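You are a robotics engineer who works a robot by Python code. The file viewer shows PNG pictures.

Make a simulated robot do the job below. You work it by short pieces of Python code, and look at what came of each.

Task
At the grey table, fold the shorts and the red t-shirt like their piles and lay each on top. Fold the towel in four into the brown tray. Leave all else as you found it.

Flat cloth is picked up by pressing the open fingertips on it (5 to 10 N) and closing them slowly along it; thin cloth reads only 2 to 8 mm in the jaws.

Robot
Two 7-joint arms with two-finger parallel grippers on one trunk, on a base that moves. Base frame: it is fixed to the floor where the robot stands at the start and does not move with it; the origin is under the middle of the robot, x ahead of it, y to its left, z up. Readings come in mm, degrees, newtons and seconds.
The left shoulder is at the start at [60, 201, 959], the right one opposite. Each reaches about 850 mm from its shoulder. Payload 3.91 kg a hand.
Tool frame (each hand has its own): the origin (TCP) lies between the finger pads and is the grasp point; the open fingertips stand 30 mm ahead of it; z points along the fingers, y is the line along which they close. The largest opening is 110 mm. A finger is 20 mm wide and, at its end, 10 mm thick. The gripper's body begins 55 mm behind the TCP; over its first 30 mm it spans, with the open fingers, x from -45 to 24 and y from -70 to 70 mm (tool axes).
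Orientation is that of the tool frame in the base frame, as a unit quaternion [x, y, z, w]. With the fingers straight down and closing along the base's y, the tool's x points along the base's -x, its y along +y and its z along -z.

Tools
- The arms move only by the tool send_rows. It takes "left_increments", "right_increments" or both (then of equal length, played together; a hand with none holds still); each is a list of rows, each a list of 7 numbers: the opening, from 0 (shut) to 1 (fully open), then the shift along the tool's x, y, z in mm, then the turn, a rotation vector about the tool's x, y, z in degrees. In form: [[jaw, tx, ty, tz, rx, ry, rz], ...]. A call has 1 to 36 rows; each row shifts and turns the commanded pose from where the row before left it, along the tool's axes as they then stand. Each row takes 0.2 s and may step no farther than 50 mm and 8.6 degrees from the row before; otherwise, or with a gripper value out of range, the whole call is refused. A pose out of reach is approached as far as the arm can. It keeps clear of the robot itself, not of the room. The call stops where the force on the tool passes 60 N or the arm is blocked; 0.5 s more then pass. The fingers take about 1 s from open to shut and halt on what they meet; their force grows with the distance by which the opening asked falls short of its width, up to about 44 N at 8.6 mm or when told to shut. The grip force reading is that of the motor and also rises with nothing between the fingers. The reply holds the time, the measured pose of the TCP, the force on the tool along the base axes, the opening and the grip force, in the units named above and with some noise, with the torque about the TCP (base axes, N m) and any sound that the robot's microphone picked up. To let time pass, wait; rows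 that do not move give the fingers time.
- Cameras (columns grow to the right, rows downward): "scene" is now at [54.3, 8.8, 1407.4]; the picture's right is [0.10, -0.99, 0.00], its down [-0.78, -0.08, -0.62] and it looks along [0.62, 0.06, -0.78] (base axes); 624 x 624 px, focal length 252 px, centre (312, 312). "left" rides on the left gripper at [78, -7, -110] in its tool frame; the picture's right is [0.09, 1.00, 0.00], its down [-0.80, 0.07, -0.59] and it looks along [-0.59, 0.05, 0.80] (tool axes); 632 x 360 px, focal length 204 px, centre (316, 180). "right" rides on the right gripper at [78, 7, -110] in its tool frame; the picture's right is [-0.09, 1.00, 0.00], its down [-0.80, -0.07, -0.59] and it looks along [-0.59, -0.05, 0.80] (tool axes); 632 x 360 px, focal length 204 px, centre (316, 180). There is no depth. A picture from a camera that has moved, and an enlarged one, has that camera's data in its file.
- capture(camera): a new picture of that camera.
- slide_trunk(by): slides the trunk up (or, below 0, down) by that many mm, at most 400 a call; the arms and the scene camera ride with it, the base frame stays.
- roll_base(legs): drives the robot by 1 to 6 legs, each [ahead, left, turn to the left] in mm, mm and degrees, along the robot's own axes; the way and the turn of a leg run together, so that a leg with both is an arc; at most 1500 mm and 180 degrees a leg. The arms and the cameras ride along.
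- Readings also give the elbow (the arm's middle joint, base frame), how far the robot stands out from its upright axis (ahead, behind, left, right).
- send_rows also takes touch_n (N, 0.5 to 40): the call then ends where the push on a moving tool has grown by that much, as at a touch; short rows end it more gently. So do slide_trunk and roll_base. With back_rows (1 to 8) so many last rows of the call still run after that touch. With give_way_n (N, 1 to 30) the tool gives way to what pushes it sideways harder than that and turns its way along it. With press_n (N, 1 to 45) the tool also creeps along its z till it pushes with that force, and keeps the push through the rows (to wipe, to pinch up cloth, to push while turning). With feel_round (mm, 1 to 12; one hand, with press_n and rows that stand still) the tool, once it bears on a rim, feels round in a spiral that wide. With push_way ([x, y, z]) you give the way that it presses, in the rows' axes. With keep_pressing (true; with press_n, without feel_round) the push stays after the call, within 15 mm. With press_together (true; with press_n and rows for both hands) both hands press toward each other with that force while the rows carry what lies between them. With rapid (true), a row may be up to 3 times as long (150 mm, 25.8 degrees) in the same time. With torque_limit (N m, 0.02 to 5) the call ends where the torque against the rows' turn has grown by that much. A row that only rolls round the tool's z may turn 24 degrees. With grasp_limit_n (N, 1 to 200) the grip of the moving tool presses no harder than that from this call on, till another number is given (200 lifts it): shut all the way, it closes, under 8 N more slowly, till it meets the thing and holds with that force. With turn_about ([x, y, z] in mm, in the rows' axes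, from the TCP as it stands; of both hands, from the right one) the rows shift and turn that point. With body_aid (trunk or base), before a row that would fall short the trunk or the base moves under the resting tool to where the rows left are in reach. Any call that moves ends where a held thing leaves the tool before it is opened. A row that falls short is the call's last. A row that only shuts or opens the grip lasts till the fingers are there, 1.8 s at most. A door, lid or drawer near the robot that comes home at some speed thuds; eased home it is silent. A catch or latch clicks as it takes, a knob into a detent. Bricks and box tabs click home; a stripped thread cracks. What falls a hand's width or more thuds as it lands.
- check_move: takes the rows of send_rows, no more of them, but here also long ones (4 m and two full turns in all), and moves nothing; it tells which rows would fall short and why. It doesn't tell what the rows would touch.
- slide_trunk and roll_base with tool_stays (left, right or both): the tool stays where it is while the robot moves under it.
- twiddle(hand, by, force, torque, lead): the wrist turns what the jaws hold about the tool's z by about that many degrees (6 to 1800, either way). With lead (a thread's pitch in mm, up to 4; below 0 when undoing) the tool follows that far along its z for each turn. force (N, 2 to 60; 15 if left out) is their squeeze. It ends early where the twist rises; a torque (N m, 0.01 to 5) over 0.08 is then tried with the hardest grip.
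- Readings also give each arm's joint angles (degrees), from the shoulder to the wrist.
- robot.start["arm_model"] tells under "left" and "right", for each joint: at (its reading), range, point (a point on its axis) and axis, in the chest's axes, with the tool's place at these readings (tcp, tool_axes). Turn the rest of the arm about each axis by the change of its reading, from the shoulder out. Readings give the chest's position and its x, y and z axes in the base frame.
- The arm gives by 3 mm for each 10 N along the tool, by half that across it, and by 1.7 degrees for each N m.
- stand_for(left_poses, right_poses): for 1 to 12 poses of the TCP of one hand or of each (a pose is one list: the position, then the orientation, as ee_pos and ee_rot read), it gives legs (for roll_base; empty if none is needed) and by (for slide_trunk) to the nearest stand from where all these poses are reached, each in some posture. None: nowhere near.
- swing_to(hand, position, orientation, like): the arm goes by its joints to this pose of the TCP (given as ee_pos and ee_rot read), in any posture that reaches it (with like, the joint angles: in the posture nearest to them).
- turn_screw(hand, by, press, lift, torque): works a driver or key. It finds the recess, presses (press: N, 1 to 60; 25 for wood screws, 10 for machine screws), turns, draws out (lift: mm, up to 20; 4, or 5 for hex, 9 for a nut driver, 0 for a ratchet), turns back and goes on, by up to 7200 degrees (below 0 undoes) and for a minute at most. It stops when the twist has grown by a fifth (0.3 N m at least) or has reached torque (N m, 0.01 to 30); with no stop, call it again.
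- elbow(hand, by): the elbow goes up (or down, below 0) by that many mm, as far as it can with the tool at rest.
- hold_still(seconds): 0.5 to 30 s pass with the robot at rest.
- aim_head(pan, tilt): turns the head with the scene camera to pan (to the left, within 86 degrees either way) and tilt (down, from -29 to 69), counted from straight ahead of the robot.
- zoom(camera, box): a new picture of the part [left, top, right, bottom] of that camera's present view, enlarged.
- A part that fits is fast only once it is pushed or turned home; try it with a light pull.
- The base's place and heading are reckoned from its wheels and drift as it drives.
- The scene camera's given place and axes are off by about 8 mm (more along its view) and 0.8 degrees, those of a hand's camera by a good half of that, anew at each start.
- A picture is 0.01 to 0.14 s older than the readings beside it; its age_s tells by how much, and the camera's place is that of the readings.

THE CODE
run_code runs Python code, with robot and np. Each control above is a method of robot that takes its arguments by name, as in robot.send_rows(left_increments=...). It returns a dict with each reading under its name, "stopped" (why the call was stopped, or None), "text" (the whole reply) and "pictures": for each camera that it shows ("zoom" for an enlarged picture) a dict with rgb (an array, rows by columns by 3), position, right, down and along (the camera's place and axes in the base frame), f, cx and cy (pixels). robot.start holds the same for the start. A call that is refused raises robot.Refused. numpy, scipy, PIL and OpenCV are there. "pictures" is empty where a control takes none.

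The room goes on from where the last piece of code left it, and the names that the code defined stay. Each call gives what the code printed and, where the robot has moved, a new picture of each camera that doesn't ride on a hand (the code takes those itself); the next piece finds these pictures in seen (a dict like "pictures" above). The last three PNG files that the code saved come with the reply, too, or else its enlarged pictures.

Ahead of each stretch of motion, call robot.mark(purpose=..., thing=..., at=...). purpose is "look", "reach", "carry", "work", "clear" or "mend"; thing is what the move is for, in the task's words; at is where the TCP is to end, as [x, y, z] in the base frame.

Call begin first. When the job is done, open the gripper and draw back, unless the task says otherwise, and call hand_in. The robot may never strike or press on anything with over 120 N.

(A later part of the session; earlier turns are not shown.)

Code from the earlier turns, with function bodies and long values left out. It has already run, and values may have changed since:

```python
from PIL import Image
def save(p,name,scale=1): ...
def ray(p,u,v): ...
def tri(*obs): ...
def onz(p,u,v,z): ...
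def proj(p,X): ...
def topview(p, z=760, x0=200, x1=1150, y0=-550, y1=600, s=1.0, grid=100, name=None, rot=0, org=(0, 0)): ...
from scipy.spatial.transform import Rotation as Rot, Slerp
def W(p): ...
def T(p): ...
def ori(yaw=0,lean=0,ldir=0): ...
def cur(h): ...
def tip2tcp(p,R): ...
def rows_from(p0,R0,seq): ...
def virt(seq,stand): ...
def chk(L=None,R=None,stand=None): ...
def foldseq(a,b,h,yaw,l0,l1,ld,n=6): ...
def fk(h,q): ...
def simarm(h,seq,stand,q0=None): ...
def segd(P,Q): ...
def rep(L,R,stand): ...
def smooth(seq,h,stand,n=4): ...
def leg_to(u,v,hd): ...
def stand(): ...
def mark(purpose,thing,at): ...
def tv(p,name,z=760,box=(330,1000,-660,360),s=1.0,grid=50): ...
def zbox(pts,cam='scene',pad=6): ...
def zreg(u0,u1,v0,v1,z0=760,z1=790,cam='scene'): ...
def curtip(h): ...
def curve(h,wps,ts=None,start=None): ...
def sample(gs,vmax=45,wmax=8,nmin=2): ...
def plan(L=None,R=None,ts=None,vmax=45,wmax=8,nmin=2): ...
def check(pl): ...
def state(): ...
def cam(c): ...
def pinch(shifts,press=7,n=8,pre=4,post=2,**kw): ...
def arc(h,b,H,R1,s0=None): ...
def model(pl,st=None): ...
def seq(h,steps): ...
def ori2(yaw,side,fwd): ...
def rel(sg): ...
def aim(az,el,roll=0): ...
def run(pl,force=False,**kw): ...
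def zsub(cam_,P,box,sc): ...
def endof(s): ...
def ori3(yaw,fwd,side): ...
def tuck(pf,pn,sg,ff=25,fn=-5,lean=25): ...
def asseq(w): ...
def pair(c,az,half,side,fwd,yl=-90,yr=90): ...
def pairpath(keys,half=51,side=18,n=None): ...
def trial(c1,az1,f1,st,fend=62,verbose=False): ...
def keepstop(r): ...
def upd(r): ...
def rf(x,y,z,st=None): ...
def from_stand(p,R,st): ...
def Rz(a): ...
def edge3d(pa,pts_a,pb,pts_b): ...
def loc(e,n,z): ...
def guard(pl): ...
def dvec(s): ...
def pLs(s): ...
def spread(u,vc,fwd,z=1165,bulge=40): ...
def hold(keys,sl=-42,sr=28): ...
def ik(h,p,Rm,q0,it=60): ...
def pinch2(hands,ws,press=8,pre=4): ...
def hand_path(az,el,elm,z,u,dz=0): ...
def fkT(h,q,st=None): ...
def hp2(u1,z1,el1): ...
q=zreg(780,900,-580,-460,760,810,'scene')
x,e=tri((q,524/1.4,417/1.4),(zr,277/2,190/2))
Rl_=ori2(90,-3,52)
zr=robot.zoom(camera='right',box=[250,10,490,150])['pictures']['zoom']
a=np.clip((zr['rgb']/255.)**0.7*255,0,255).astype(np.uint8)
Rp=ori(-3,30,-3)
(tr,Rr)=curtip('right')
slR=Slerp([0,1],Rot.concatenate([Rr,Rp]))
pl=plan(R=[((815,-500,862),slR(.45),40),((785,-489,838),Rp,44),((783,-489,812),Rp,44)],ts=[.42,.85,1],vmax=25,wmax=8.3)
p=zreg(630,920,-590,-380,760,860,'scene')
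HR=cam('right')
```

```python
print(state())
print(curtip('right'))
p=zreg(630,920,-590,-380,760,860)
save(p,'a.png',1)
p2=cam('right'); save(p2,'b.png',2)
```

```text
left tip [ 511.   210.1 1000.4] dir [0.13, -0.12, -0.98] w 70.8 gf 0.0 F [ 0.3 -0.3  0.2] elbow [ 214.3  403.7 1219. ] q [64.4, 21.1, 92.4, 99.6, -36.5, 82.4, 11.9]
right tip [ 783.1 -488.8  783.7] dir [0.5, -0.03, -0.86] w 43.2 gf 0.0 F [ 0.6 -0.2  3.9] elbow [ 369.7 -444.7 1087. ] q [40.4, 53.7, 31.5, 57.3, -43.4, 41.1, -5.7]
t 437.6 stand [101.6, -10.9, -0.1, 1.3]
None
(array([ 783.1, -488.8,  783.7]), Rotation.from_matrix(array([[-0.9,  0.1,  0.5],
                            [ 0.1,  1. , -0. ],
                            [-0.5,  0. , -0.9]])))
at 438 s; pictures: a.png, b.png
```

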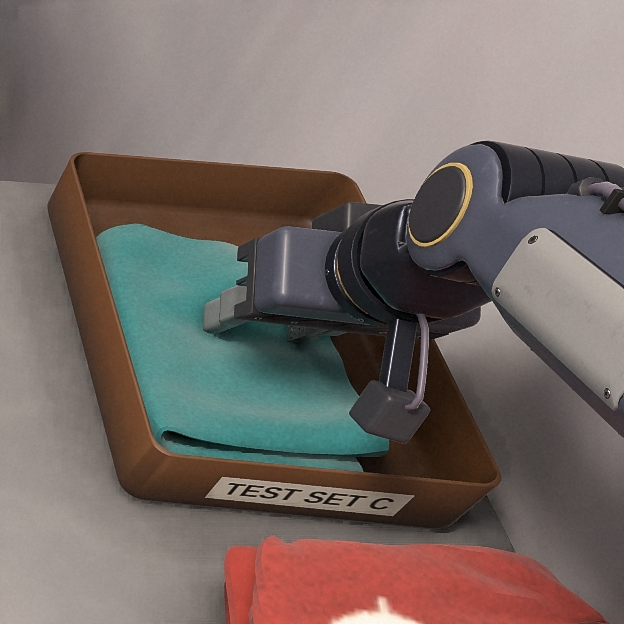

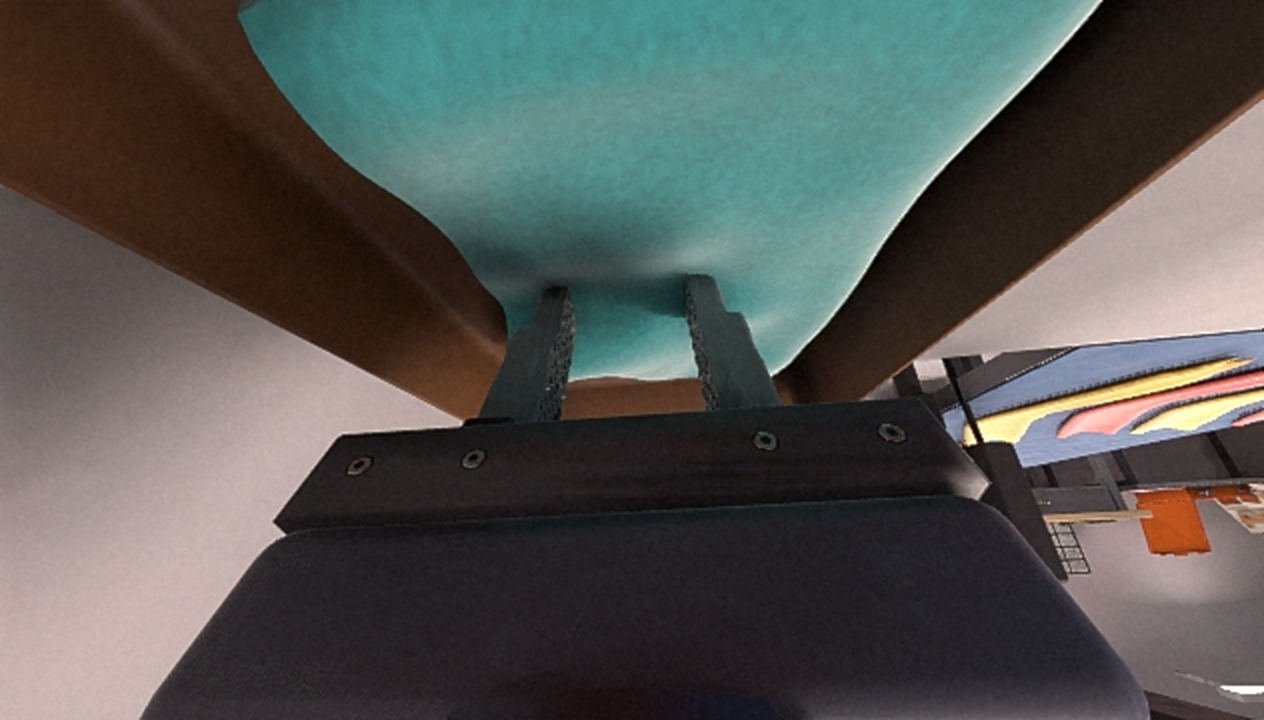

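```python
mark('mend','towel',(783,-489,780))
r=pinch2(('right',),[34,24,0,0],press=7)
print(state())
p=zreg(630,920,-590,-380,760,860)
save(p,'a.png',1)
p2=cam('right'); save(p2,'b.png',2)
```

```text
["right joints allow a turn about the tool's z of: [220.0, -170.0]", 'stops so far: 2']
left tip [ 510.7  210.3 1000.5] dir [0.13, -0.12, -0.98] w 70.8 gf 0.1 F [ 0.4 -0.3  0.2] elbow [ 214.3  403.7 1219. ] q [64.3, 21.1, 92.3, 99.5, -36.6, 82.5, 11.9]
right tip [ 785.3 -489.6  782.2] dir [0.51, -0.03, -0.86] w 11.3 gf 43.8 F [-1.8 -0.7  8. ] elbow [ 372.3 -443.5 1086. ] q [40.1, 54.1, 31.1, 56.8, -43.6, 40.7, -5.5]
t 441.1 stand [101.6, -10.9, -0.1, 1.3]
left tip [ 510.7  210.3 1000.5] dir [0.13, -0.12, -0.98] w 70.8 gf 0.1 F [ 0.4 -0.3  0.2] elbow [ 214.3  403.7 1219. ] q [64.3, 21.1, 92.3, 99.5, -36.6, 82.5, 11.9]
right tip [ 785.3 -489.6  782.2] dir [0.51, -0.03, -0.86] w 11.3 gf 43.8 F [-1.8 -0.7  8. ] elbow [ 372.3 -443.5 1086. ] q [40.1, 54.1, 31.1, 56.8, -43.6, 40.7, -5.5]
t 441.1 stand [101.6, -10.9, -0.1, 1.3]
None
at 441 s; pictures: scene, a.png, b.png
```

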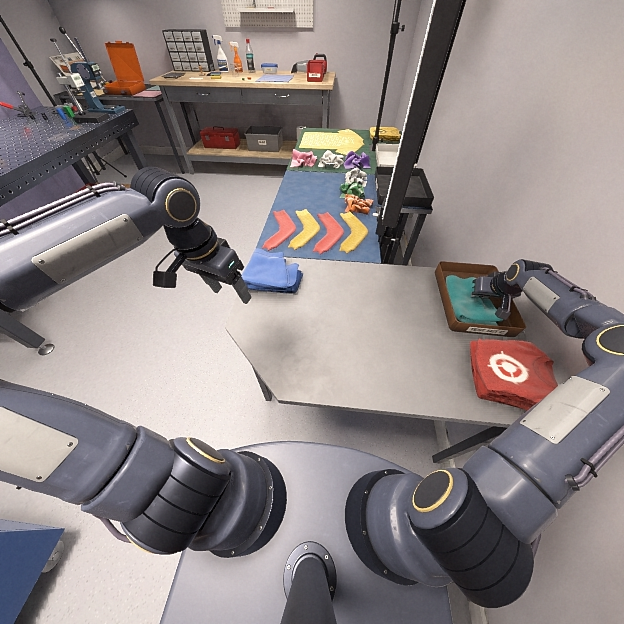

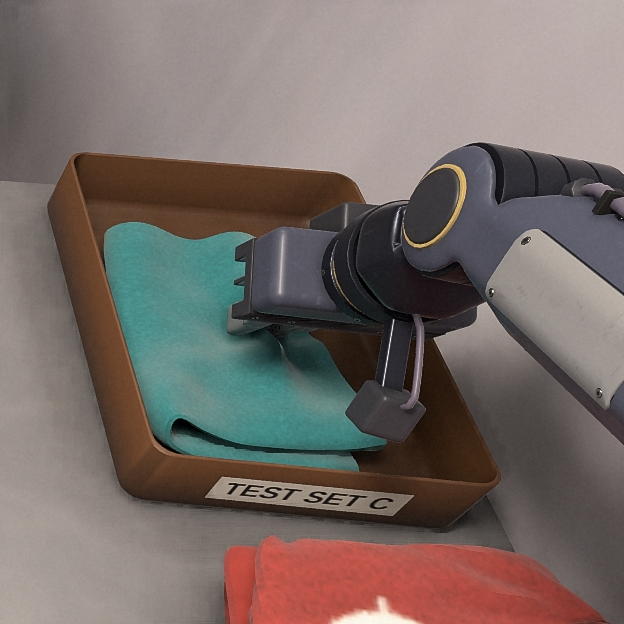

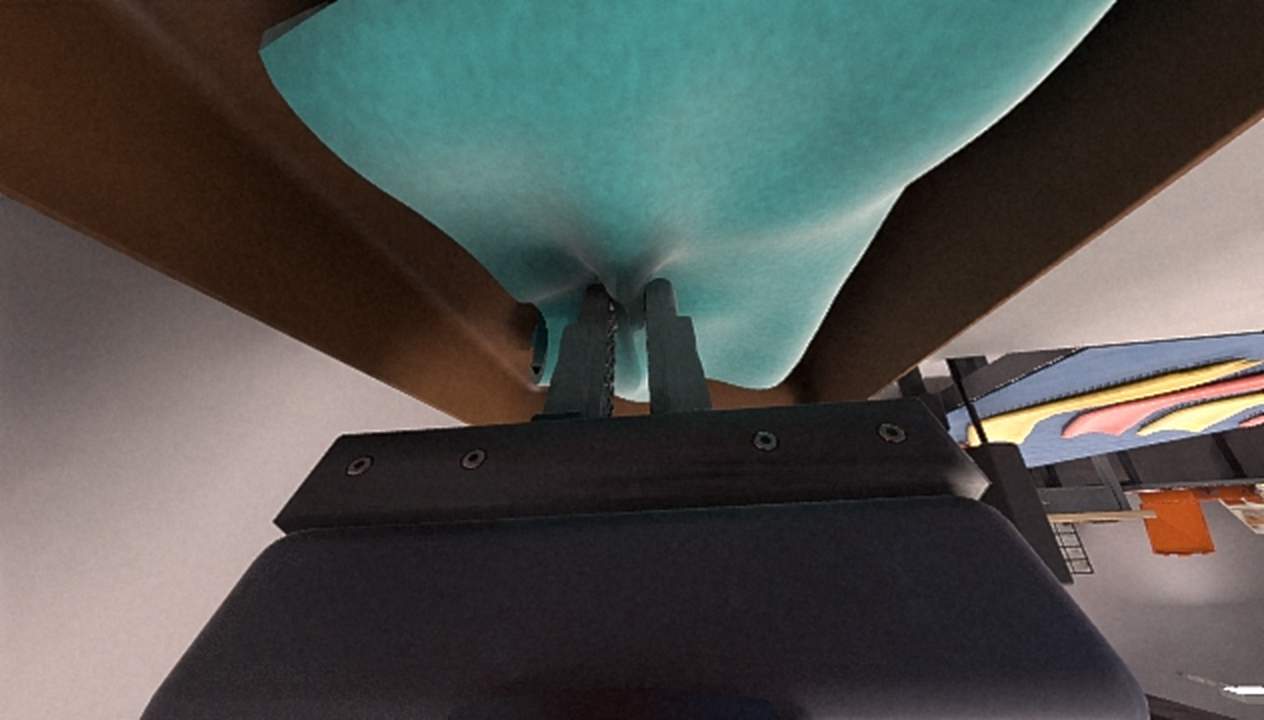

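```python
z=robot.zoom(camera='right',box=[230,125,370,215])
p=z['pictures']['zoom']; save(p,'a.png',2)
print(p['rgb'].shape)
```

```text
(360, 632, 3)
at 441 s; pictures: a.png
```

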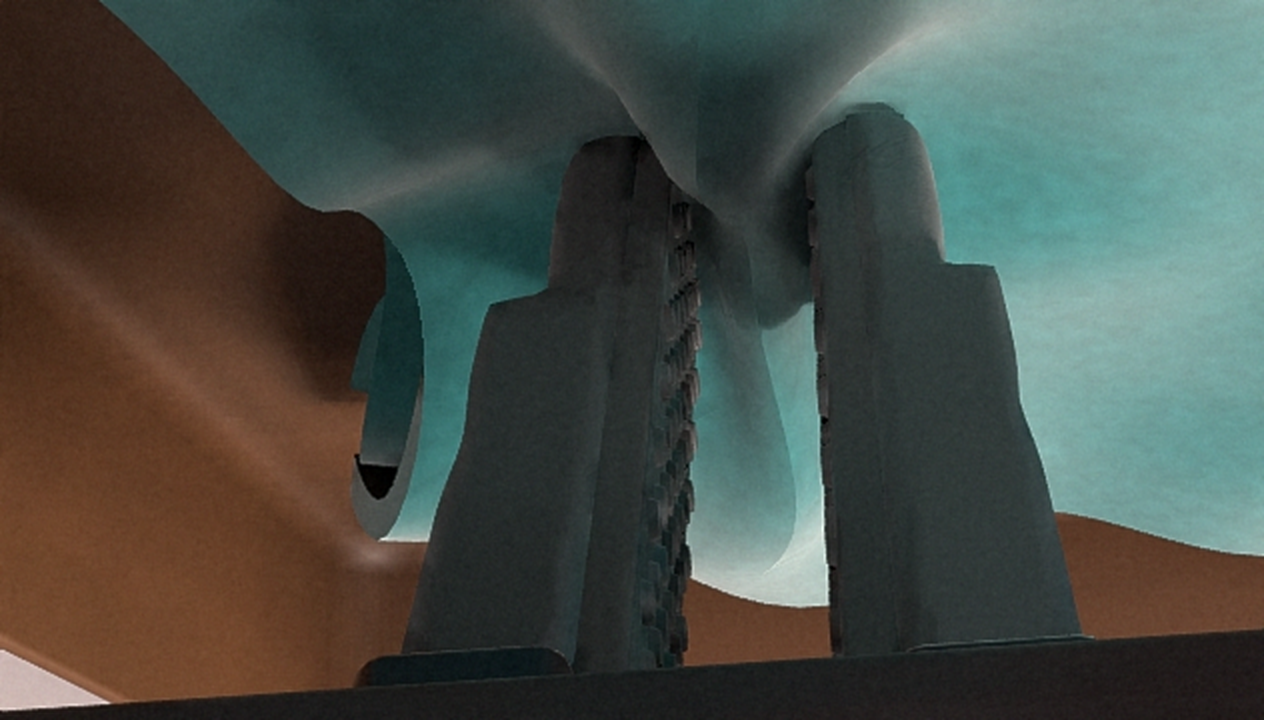

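```python
mark('mend','towel',(785,-490,818))
pl={'right':seq('right',[((0,0,8),None,0),((0,0,12),None,0),((0,0,10),None,0),((0,0,6),None,0)])}
r=run(pl)
p=zreg(630,920,-590,-380,760,860)
save(p,'a.png',1)
p2=cam('right'); save(p2,'b.png',2)
z=robot.zoom(camera='right',box=[200,100,400,225]); save(z['pictures']['zoom'],'c.png',2)
```

```text
["right joints allow a turn about the tool's z of: [220.0, -170.0]", 'stops so far: 2']
left tip [ 511.1  210.  1000.6] dir [0.13, -0.12, -0.98] w 70.8 gf 0.1 F [ 0.4 -0.5  0.4] elbow [ 214.3  403.7 1219. ] q [64.5, 21.0, 92.5, 99.6, -36.5, 82.5, 11.9]
right tip [ 785.9 -488.5  815. ] dir [0.5, -0.03, -0.86] w 11.0 gf 44.1 F [ 0.3 -0.6 -0.4] elbow [ 367.5 -439.5 1101. ] q [39.2, 51.4, 31.9, 55.8, -42.0, 44.5, -6.3]
t 442.5 stand [101.6, -10.9, -0.1, 1.3]
at 443 s; pictures: scene, a.png, b.png, c.png
```

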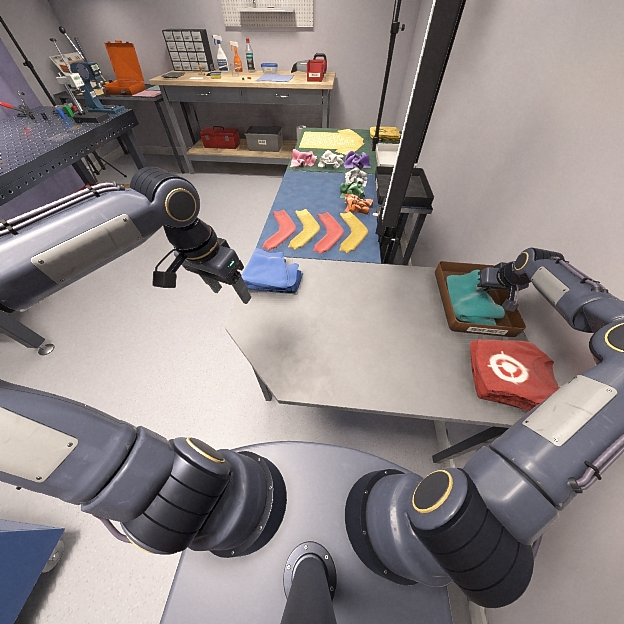

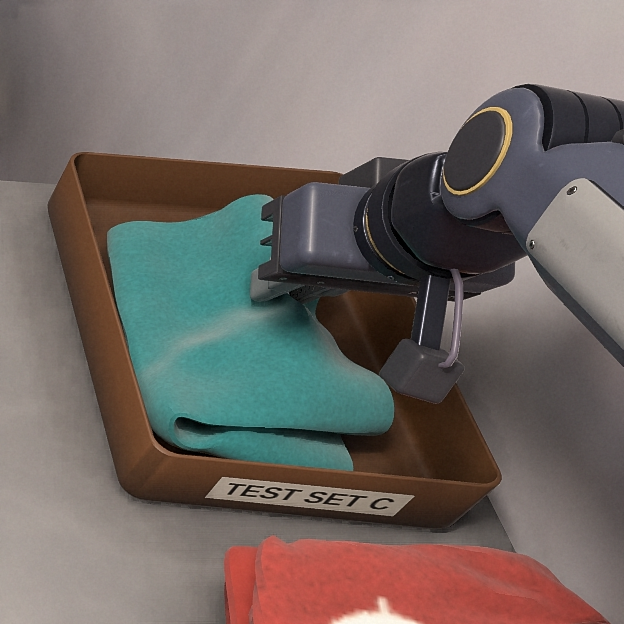

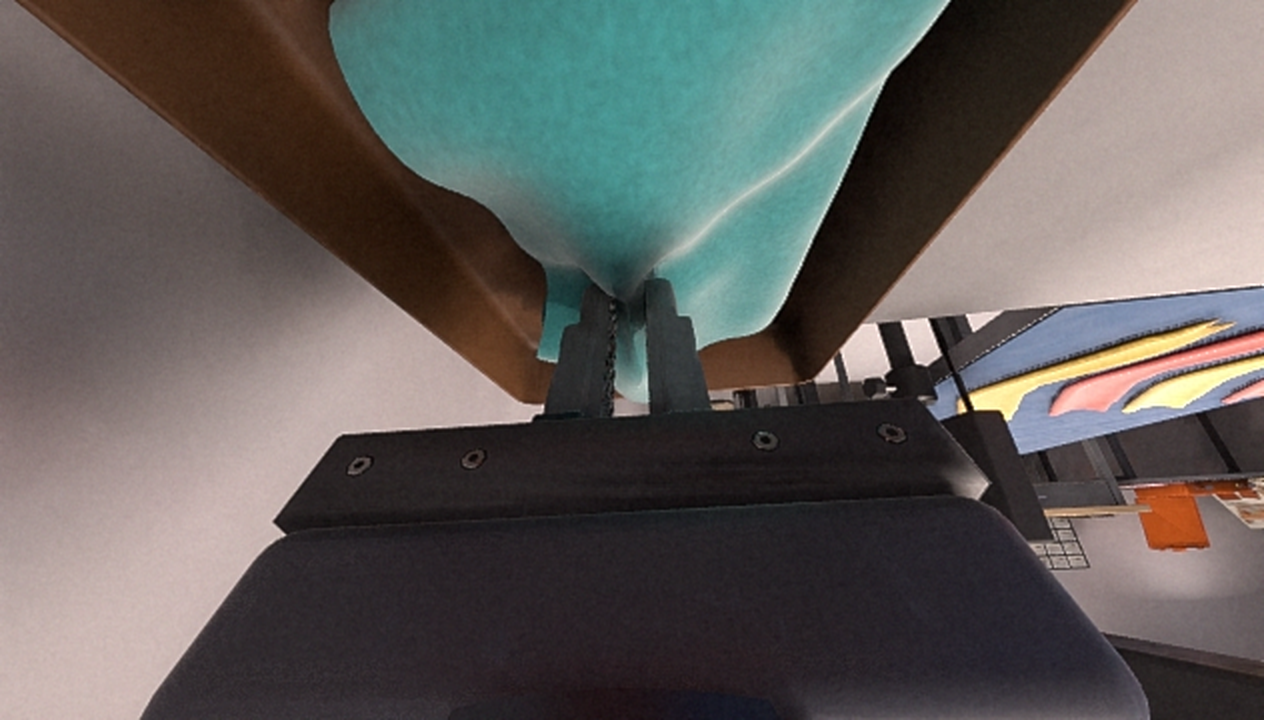

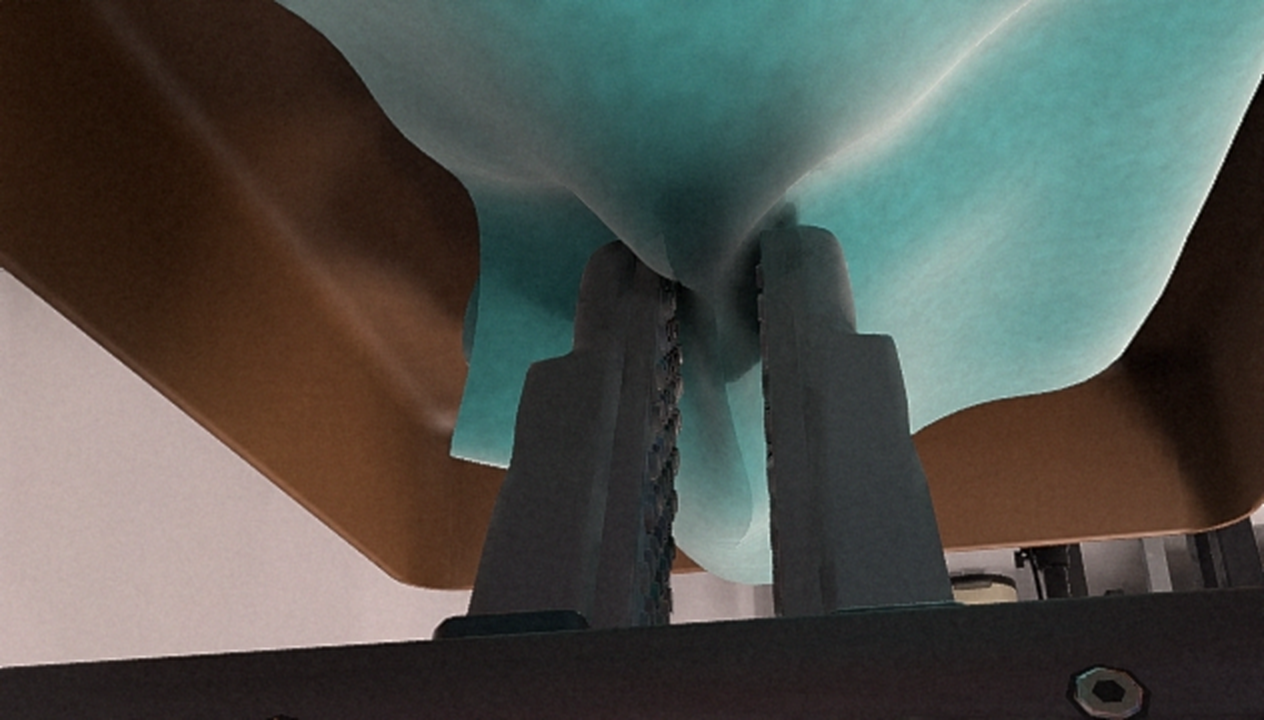

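```python
pz=z['pictures']['zoom']
for nm,(x,y) in dict(corner=(452/2,457/2),edge=(480/2,195/2),low=(468/2,362/2),ridge=(750/2,580/2)).items():
    print(nm,[np.round(T(onz(pz,x,y,zz))) if False else None for zz in ()])
    d=np.array(pz['along'])+np.array(pz['right'])*(x-pz['cx'])/pz['f']+np.array(pz['down'])*(y-pz['cy'])/pz['f']
    o=np.array(pz['position'])
    for zz in (765,775,785,795,805,815):
        t=(zz-o[2])/d[2]; print('  ',zz,np.round(T(o+t*d)))
pl_=cam('left'); save(pl_,'b.png',2)
print(T(np.array(pl_['position'])))
```

```text
corner []
   765 [ 932. -582.  765.]
   775 [ 910. -574.  775.]
   785 [ 889. -566.  785.]
   795 [ 867. -557.  795.]
   805 [ 845. -549.  805.]
   815 [ 824. -541.  815.]
edge []
   765 [ 820. -537.  765.]
   775 [ 806. -532.  775.]
   785 [ 793. -527.  785.]
   795 [ 780. -522.  795.]
   805 [ 767. -517.  805.]
   815 [ 754. -513.  815.]
low []
   765 [ 880. -560.  765.]
   775 [ 863. -553.  775.]
   785 [ 845. -547.  785.]
   795 [ 827. -540.  795.]
   805 [ 810. -534.  805.]
   815 [ 792. -527.  815.]
ridge []
   765 [1065. -515.  765.]
   775 [1033. -512.  775.]
   785 [1002. -509.  785.]
   795 [ 970. -506.  795.]
   805 [ 938. -503.  805.]
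   815 [ 906. -499.  815.]
[ 417.8  246.2 1125.8]
at 443 s; pictures: b.png
```

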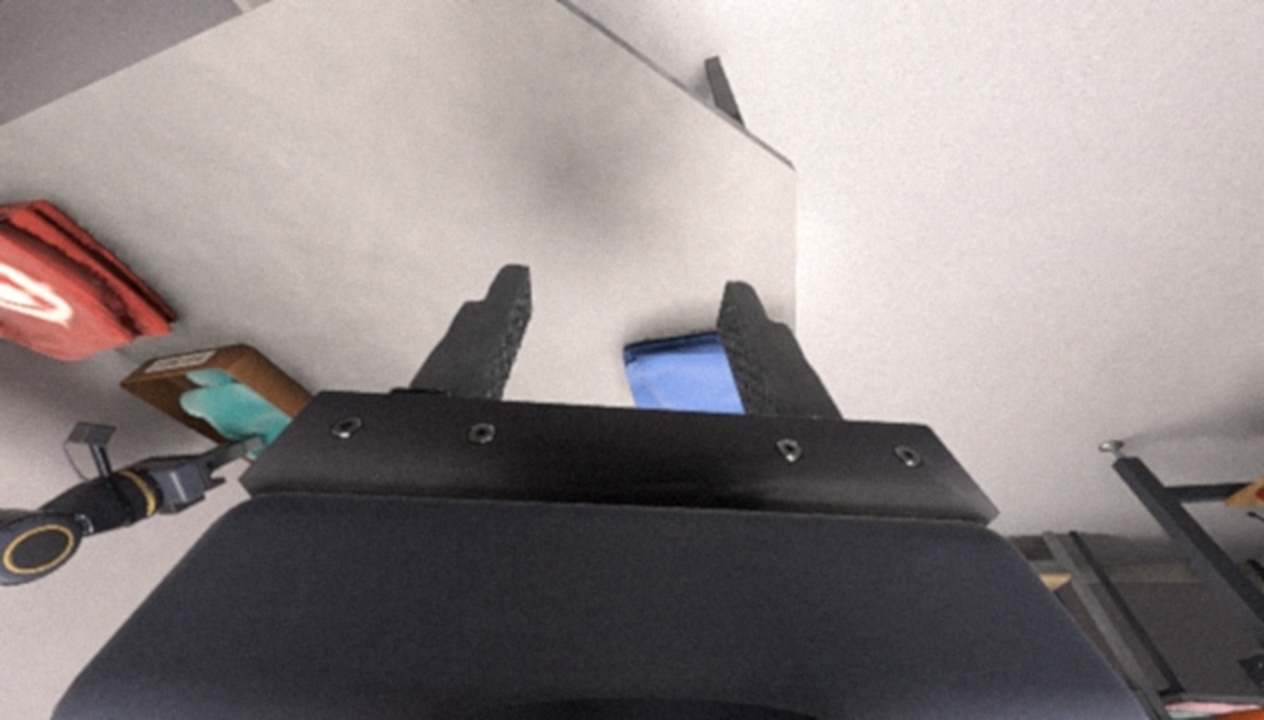

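```python
mark('mend','towel',(785,-486,784))
pl={'right':seq('right',[((0,-2,-8),None,0),((0,0,-11),None,0),((-0.5,1,-8),None,0),((0,0.5,-4.5),None,0),
   ((0,0.5,0),None,20),((0,1,0),None,28),((0,1,0),None,36),((0,0.5,0),None,44),((0,0,0),None,48),((0,0,0),None,48)])}
r=run(pl)
p=zreg(630,920,-590,-380,760,860)
save(p,'a.png',1)
p2=cam('right'); save(p2,'b.png',2)
```

```text
["right joints allow a turn about the tool's z of: [220.0, -170.0]", 'stops so far: 2']
left tip [ 511.   210.1 1000.5] dir [0.13, -0.12, -0.98] w 70.8 gf 0.1 F [ 0.2 -0.5  0.4] elbow [ 214.3  403.7 1219. ] q [64.4, 21.1, 92.4, 99.6, -36.5, 82.4, 11.9]
right tip [ 785.1 -486.   784.7] dir [0.51, -0.03, -0.86] w 47.3 gf 0.0 F [ 0.7 -0.4  3.4] elbow [ 372.1 -441.3 1090. ] q [39.5, 53.4, 30.2, 57.5, -42.8, 40.5, -5.4]
t 445.3 stand [101.6, -10.9, -0.1, 1.3]
at 445 s; pictures: scene, a.png, b.png
```

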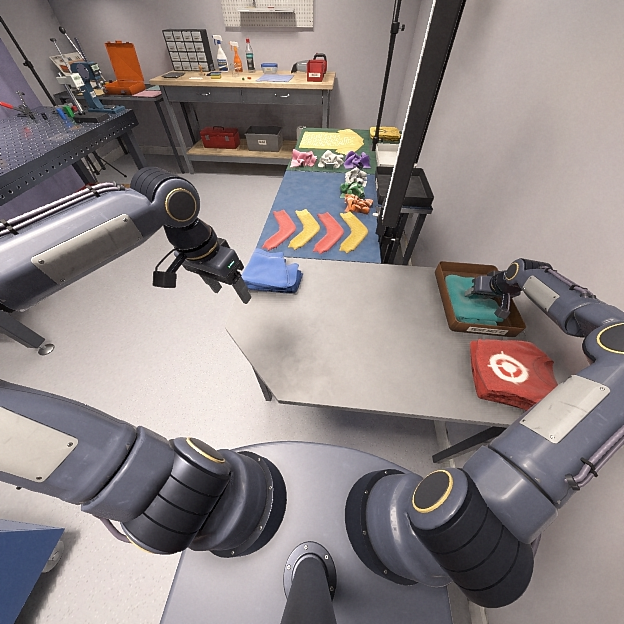

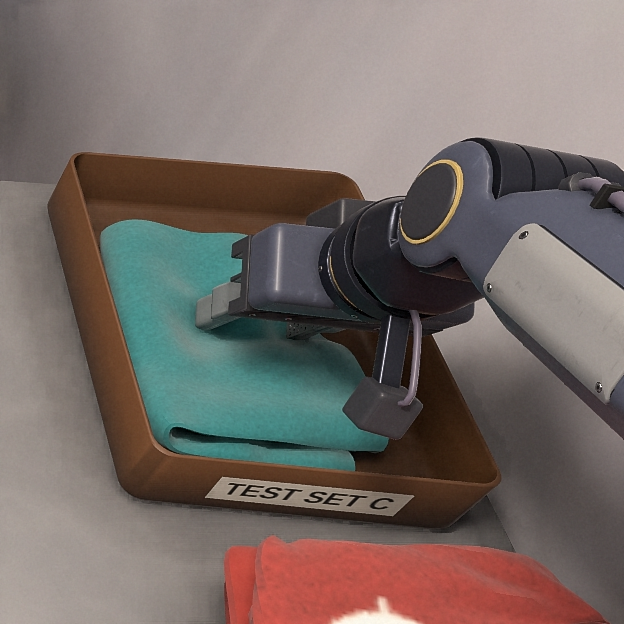

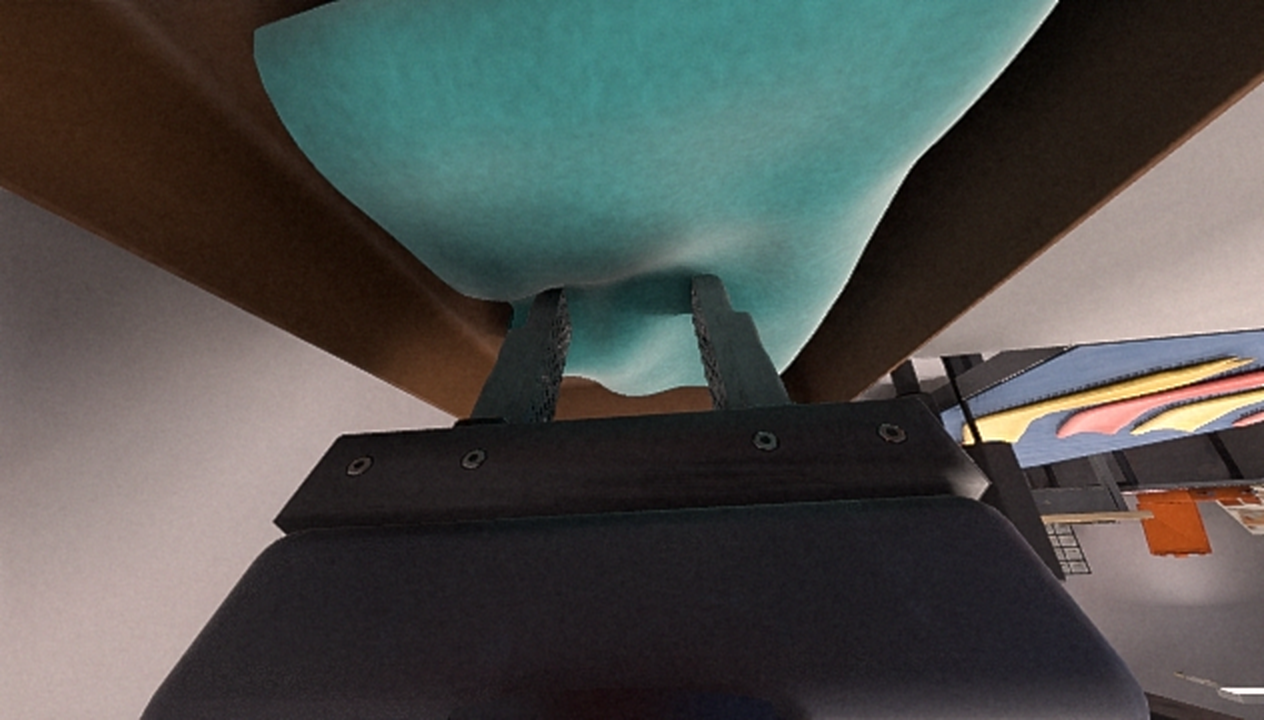

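```python
mark('clear','towel',(735,-470,905))
R0=curtip('right')[1]
pl=plan(R=[((783,-486,812),R0,50),((765,-482,865),R0,62),((735,-470,905),ori(-3,25,-3),70)],vmax=30)
print(check(pl))
r=run(pl)
p=zreg(630,920,-590,-380,760,860)
save(p,'a.png',1)
p2=cam('right'); save(p2,'b.png',2)
tv(p,'c.png',785,box=(620,940,-600,-360))
```

```text
every row is in reach
["right joints allow a turn about the tool's z of: [210.0, -170.0]", 'stops so far: 2']
left tip [ 511.   210.1 1000.5] dir [0.13, -0.12, -0.98] w 70.8 gf 0.1 F [ 0.1 -0.3  0.4] elbow [ 214.3  403.7 1218. ] q [64.5, 21.0, 92.4, 99.5, -36.5, 82.5, 11.9]
right tip [ 735.3 -470.   903.9] dir [0.41, -0.02, -0.91] w 70.8 gf 0.0 F [ 0.9 -0.5  0.1] elbow [ 328.9 -425.5 1159. ] q [38.7, 39.3, 33.9, 60.5, -38.4, 58.2, -5.2]
t 447.2 stand [101.6, -10.9, -0.1, 0.7]
at 447 s; pictures: scene, a.png, b.png, c.png
```

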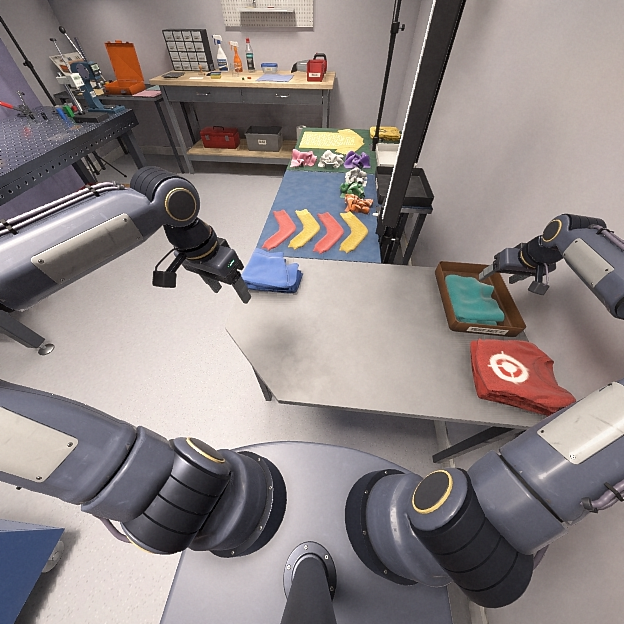

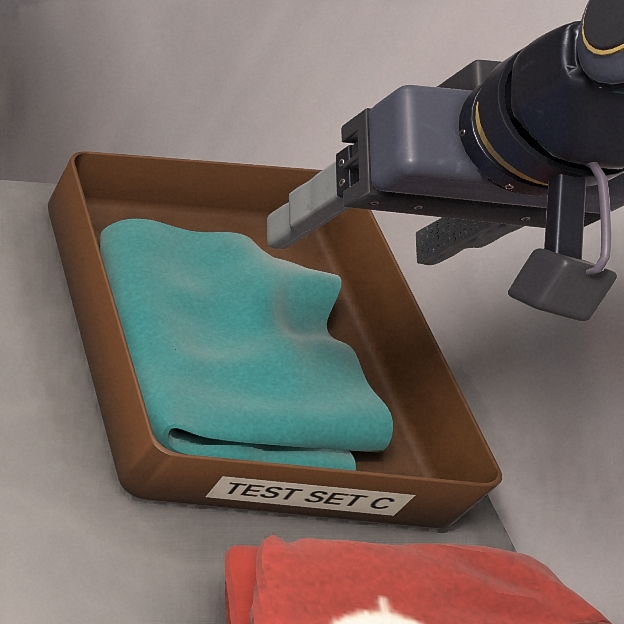

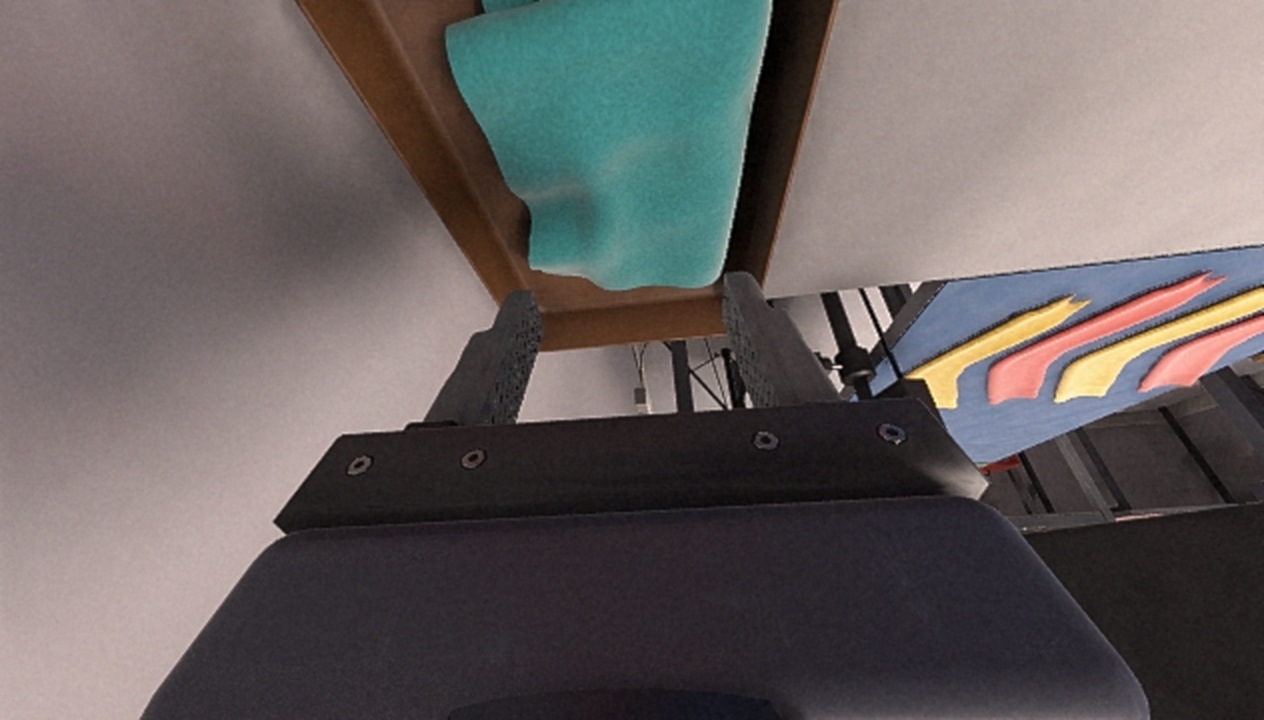

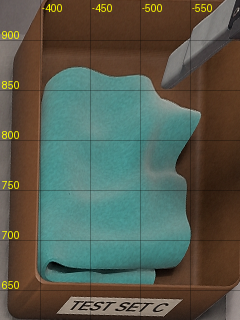

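```python
ph=zreg(640,890,-570,-390,765,810)
save(ph,'a.png',2)
z=robot.zoom(camera='right',box=[170,0,450,160]); pz=z['pictures']['zoom']; save(pz,'b.png',2)
tv(ph,'c.png',785,box=(620,940,-600,-360),s=3)
```

```text
at 447 s; pictures: a.png, b.png, c.png
```

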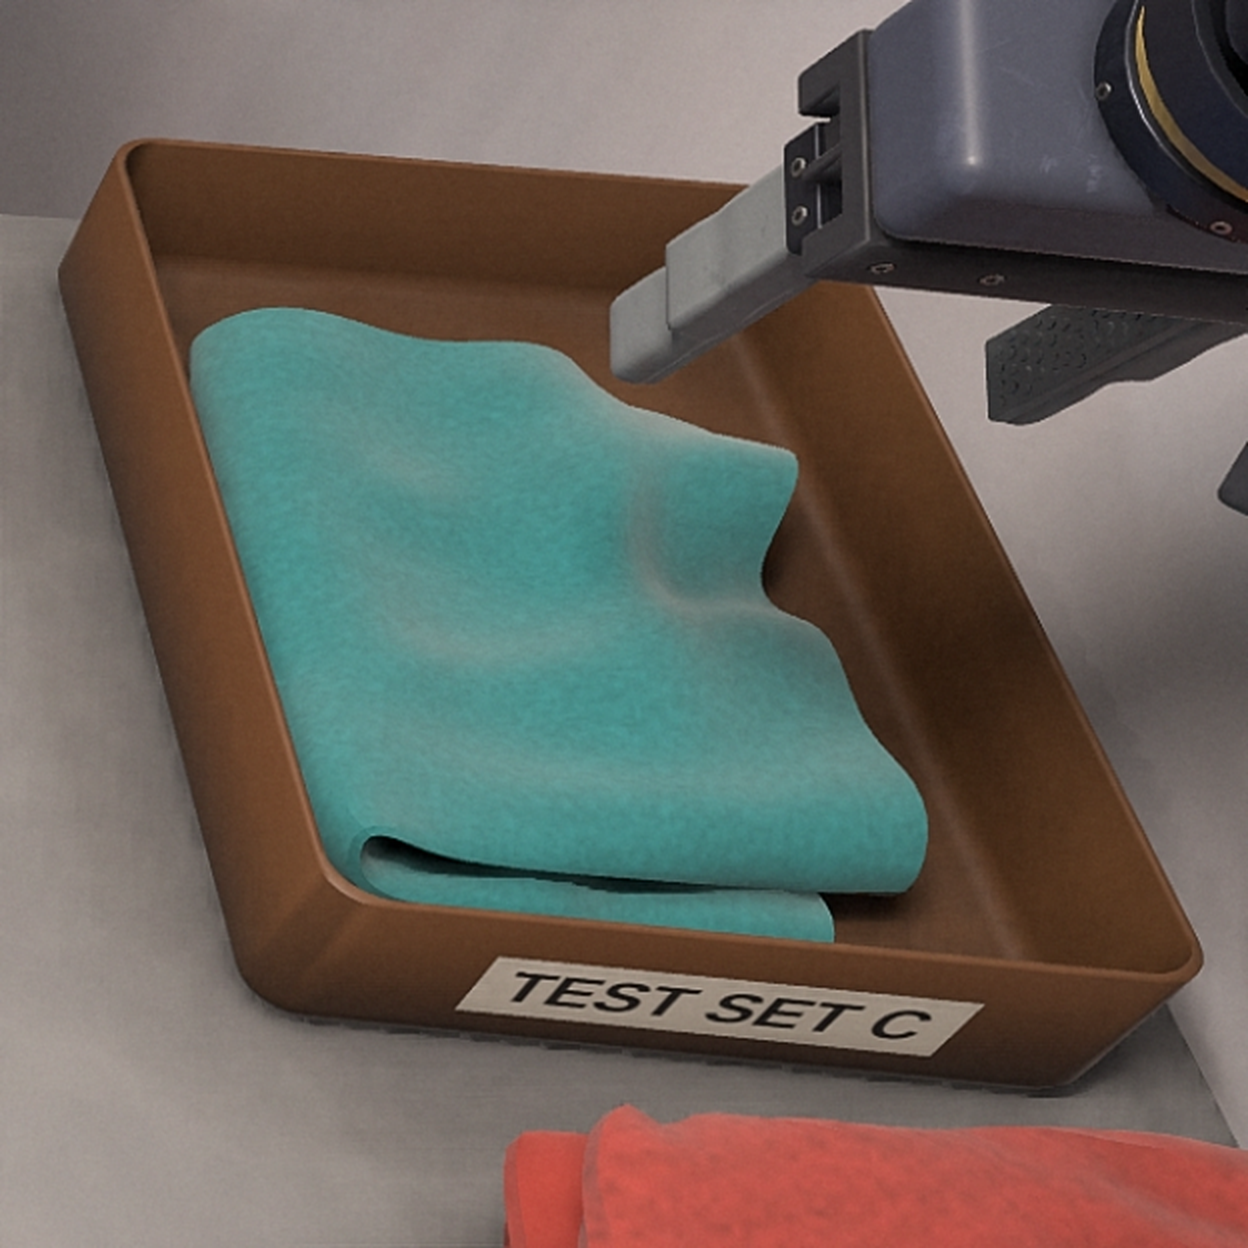

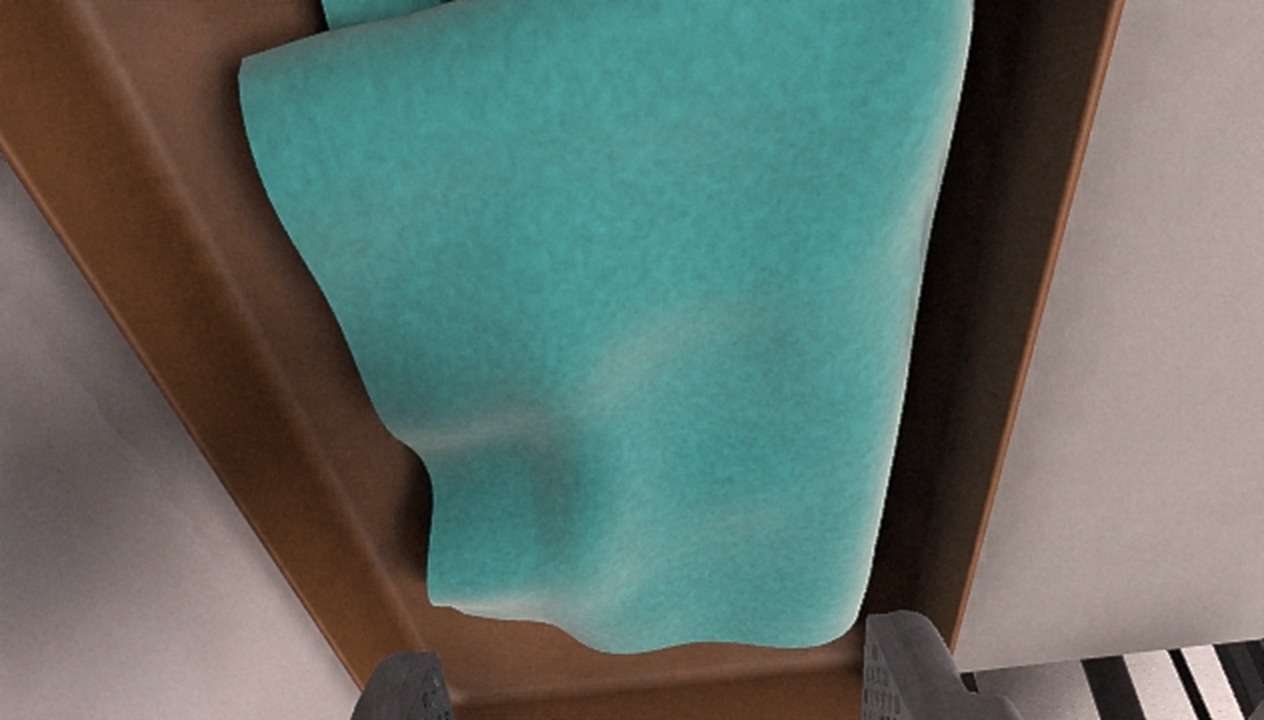

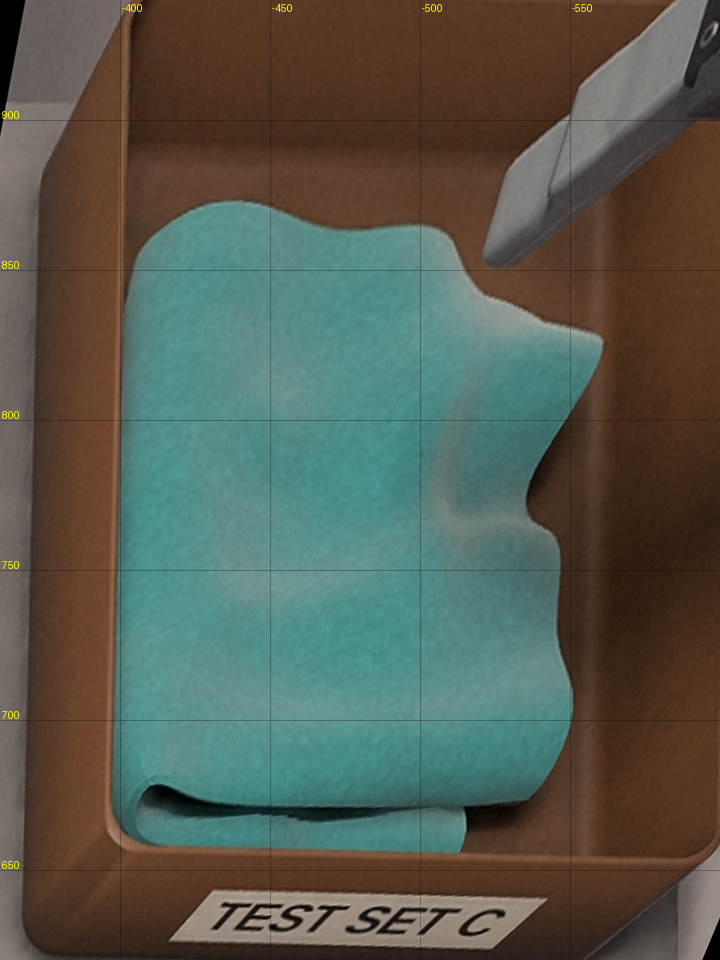

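```python
for nm,a,b in [('corner',(797,455),(430,600)),('wave',(815,625),(392,432)),('dent',(762,575),(430,490)),('nearR',(905,892),(243,60)),('ridge',(545,345),(620,652)),('farL',(280,308),(810,648))]:
    q=tri((ph,a[0]/2,a[1]/2),(pz,b[0]/2,b[1]/2))
    print(nm,q if not isinstance(q,np.ndarray) else np.round(T(q)), np.round(T(q[0])) if isinstance(q,tuple) else '')
```

```text
corner (array([ 955.4, -216.1,  800.5]), [1.3, 1.3]) [ 812. -548.  800.]
wave (array([ 906.2, -228.8,  787.5]), [1.3, 1.3]) [ 761. -542.  788.]
dent (array([ 930.9, -219.1,  779. ]), [2.0, 2.0]) [ 788. -542.  779.]
nearR (array([ 833.5, -258.6,  774.9]), [1.2, 1.2]) [ 683. -544.  775.]
ridge (array([ 972.5, -152.5,  798.2]), [0.8, 0.8]) [ 851. -495.  798.]
farL (array([963.5, -86. , 792.4]), [1.5, 1.5]) [ 866. -430.  792.]
at 447 s; pictures: none, as the robot has not moved
```

```python
mark('mend','towel',(714,-500,835))
Rq=ori(2,10,0)
pl=plan(R=[((720,-490,872),ori(0,16,0),55),((714,-500,835),Rq,44)],vmax=28)
print(check(pl))
r=run(pl)
p2=cam('right'); save(p2,'b.png',2)
tv(p2,'c.png',778,box=(600,900,-600,-360),s=3)
```

```text
every row is in reach
["right joints allow a turn about the tool's z of: [200.0, -160.0]", 'stops so far: 2']
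left tip [ 511.   209.9 1000.5] dir [0.13, -0.12, -0.98] w 70.8 gf 0.0 F [ 0.3 -0.4  0.3] elbow [ 214.3  403.7 1218. ] q [64.6, 21.0, 92.5, 99.5, -36.5, 82.5, 11.9]
right tip [ 715.  -500.3  835.3] dir [0.18, 0.0, -0.98] w 44.1 gf 0.1 F [ 0.6  0.1 -0.1] elbow [ 368.9 -430.4 1111. ] q [36.8, 49.9, 30.2, 47.6, -39.6, 71.7, -15.8]
t 448.5 stand [101.6, -10.9, -0.1, 0.7]
at 448 s; pictures: scene, b.png, c.png
```

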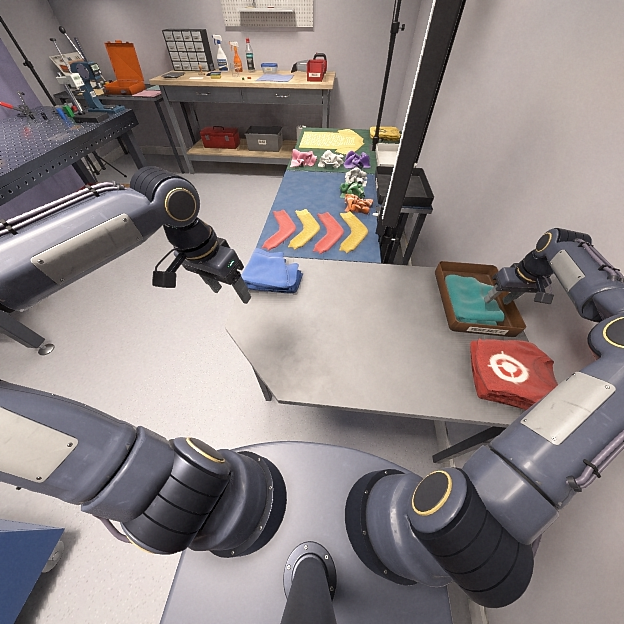

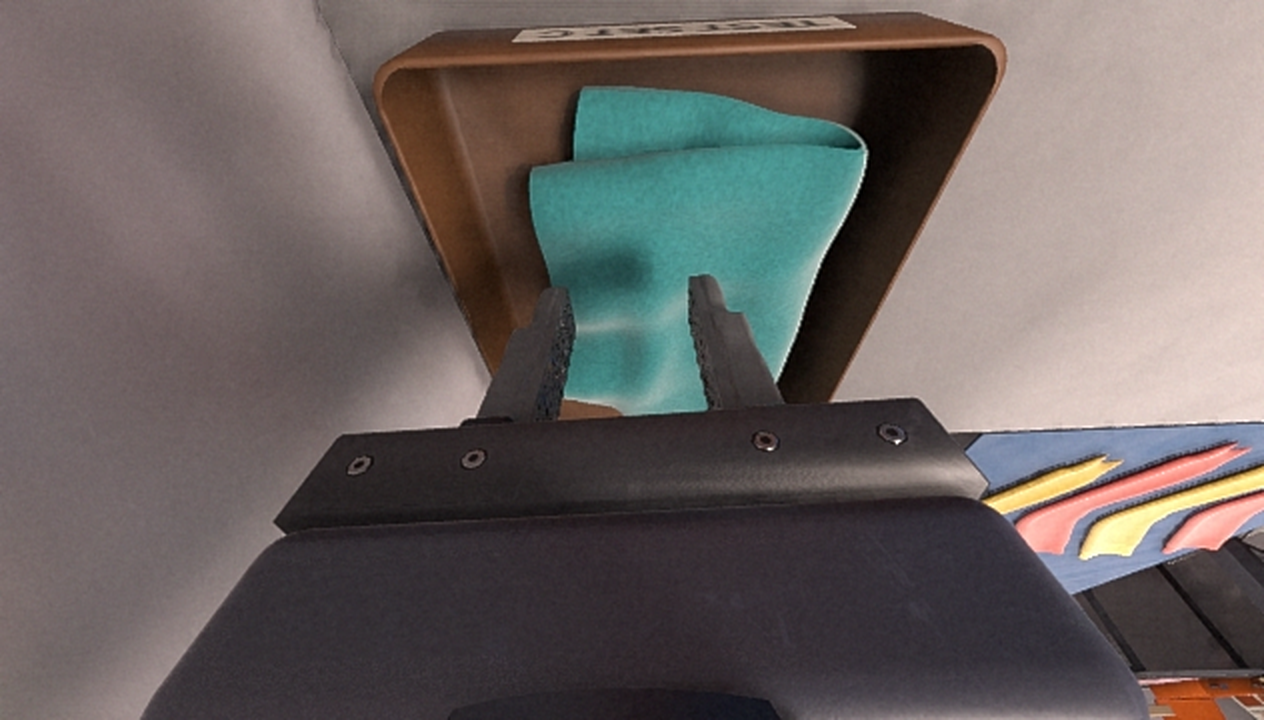

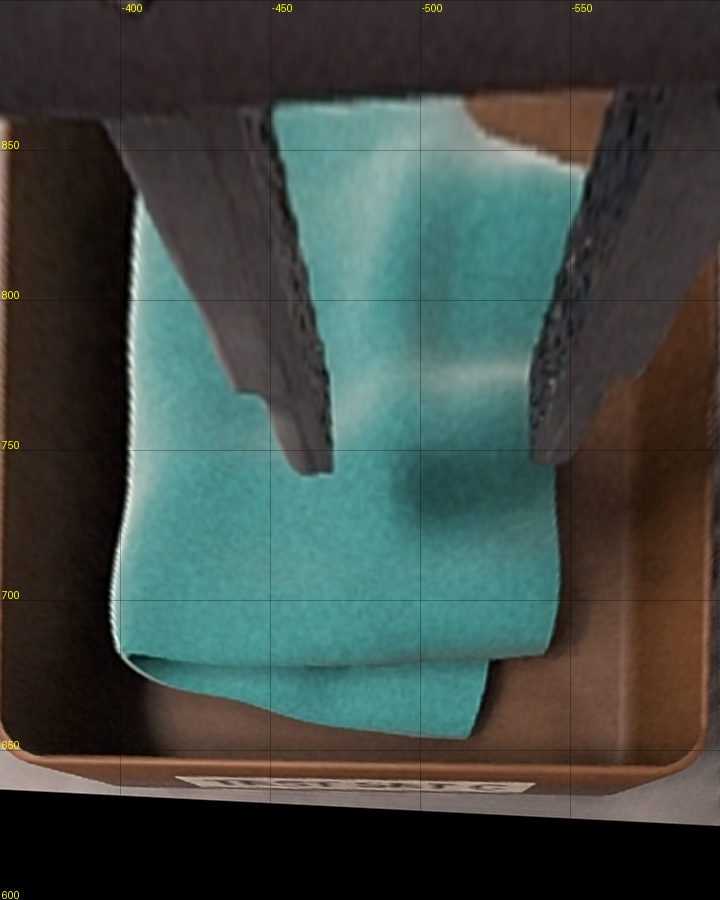

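```python
mark('mend','towel',(714,-502,782))
pl={'right':seq('right',[((-0.5,-1,-16),None,44),((0,-1,-16),None,44),((0,0,-10),None,44),((0,0,-5),None,44)])}
r=run(pl,quiet=True)
r=pinch2(('right',),[34,24,0,0],press=6,pre=6)
p=zreg(630,920,-590,-380,760,860)
save(p,'a.png',1)
p2=cam('right'); save(p2,'b.png',2)
```

```text
["right joints allow a turn about the tool's z of: [200.0, -160.0]", 'stops so far: 2']
["right joints allow a turn about the tool's z of: [200.0, -160.0]", 'stops so far: 2']
left tip [ 510.8  210.4 1000.5] dir [0.13, -0.12, -0.98] w 70.8 gf 0.0 F [ 0.2 -0.4  0.3] elbow [ 214.3  403.7 1218. ] q [64.4, 21.1, 92.4, 99.5, -36.5, 82.5, 11.9]
right tip [ 717.1 -502.7  778.5] dir [0.18, 0.0, -0.98] w 6.1 gf 8.5 F [0.1 0.6 6. ] elbow [ 379.3 -436.6 1087. ] q [37.9, 54.4, 28.3, 48.7, -40.1, 66.0, -15.8]
t 457.3 stand [101.6, -10.9, -0.1, 0.7]
at 457 s; pictures: scene, a.png, b.png
```

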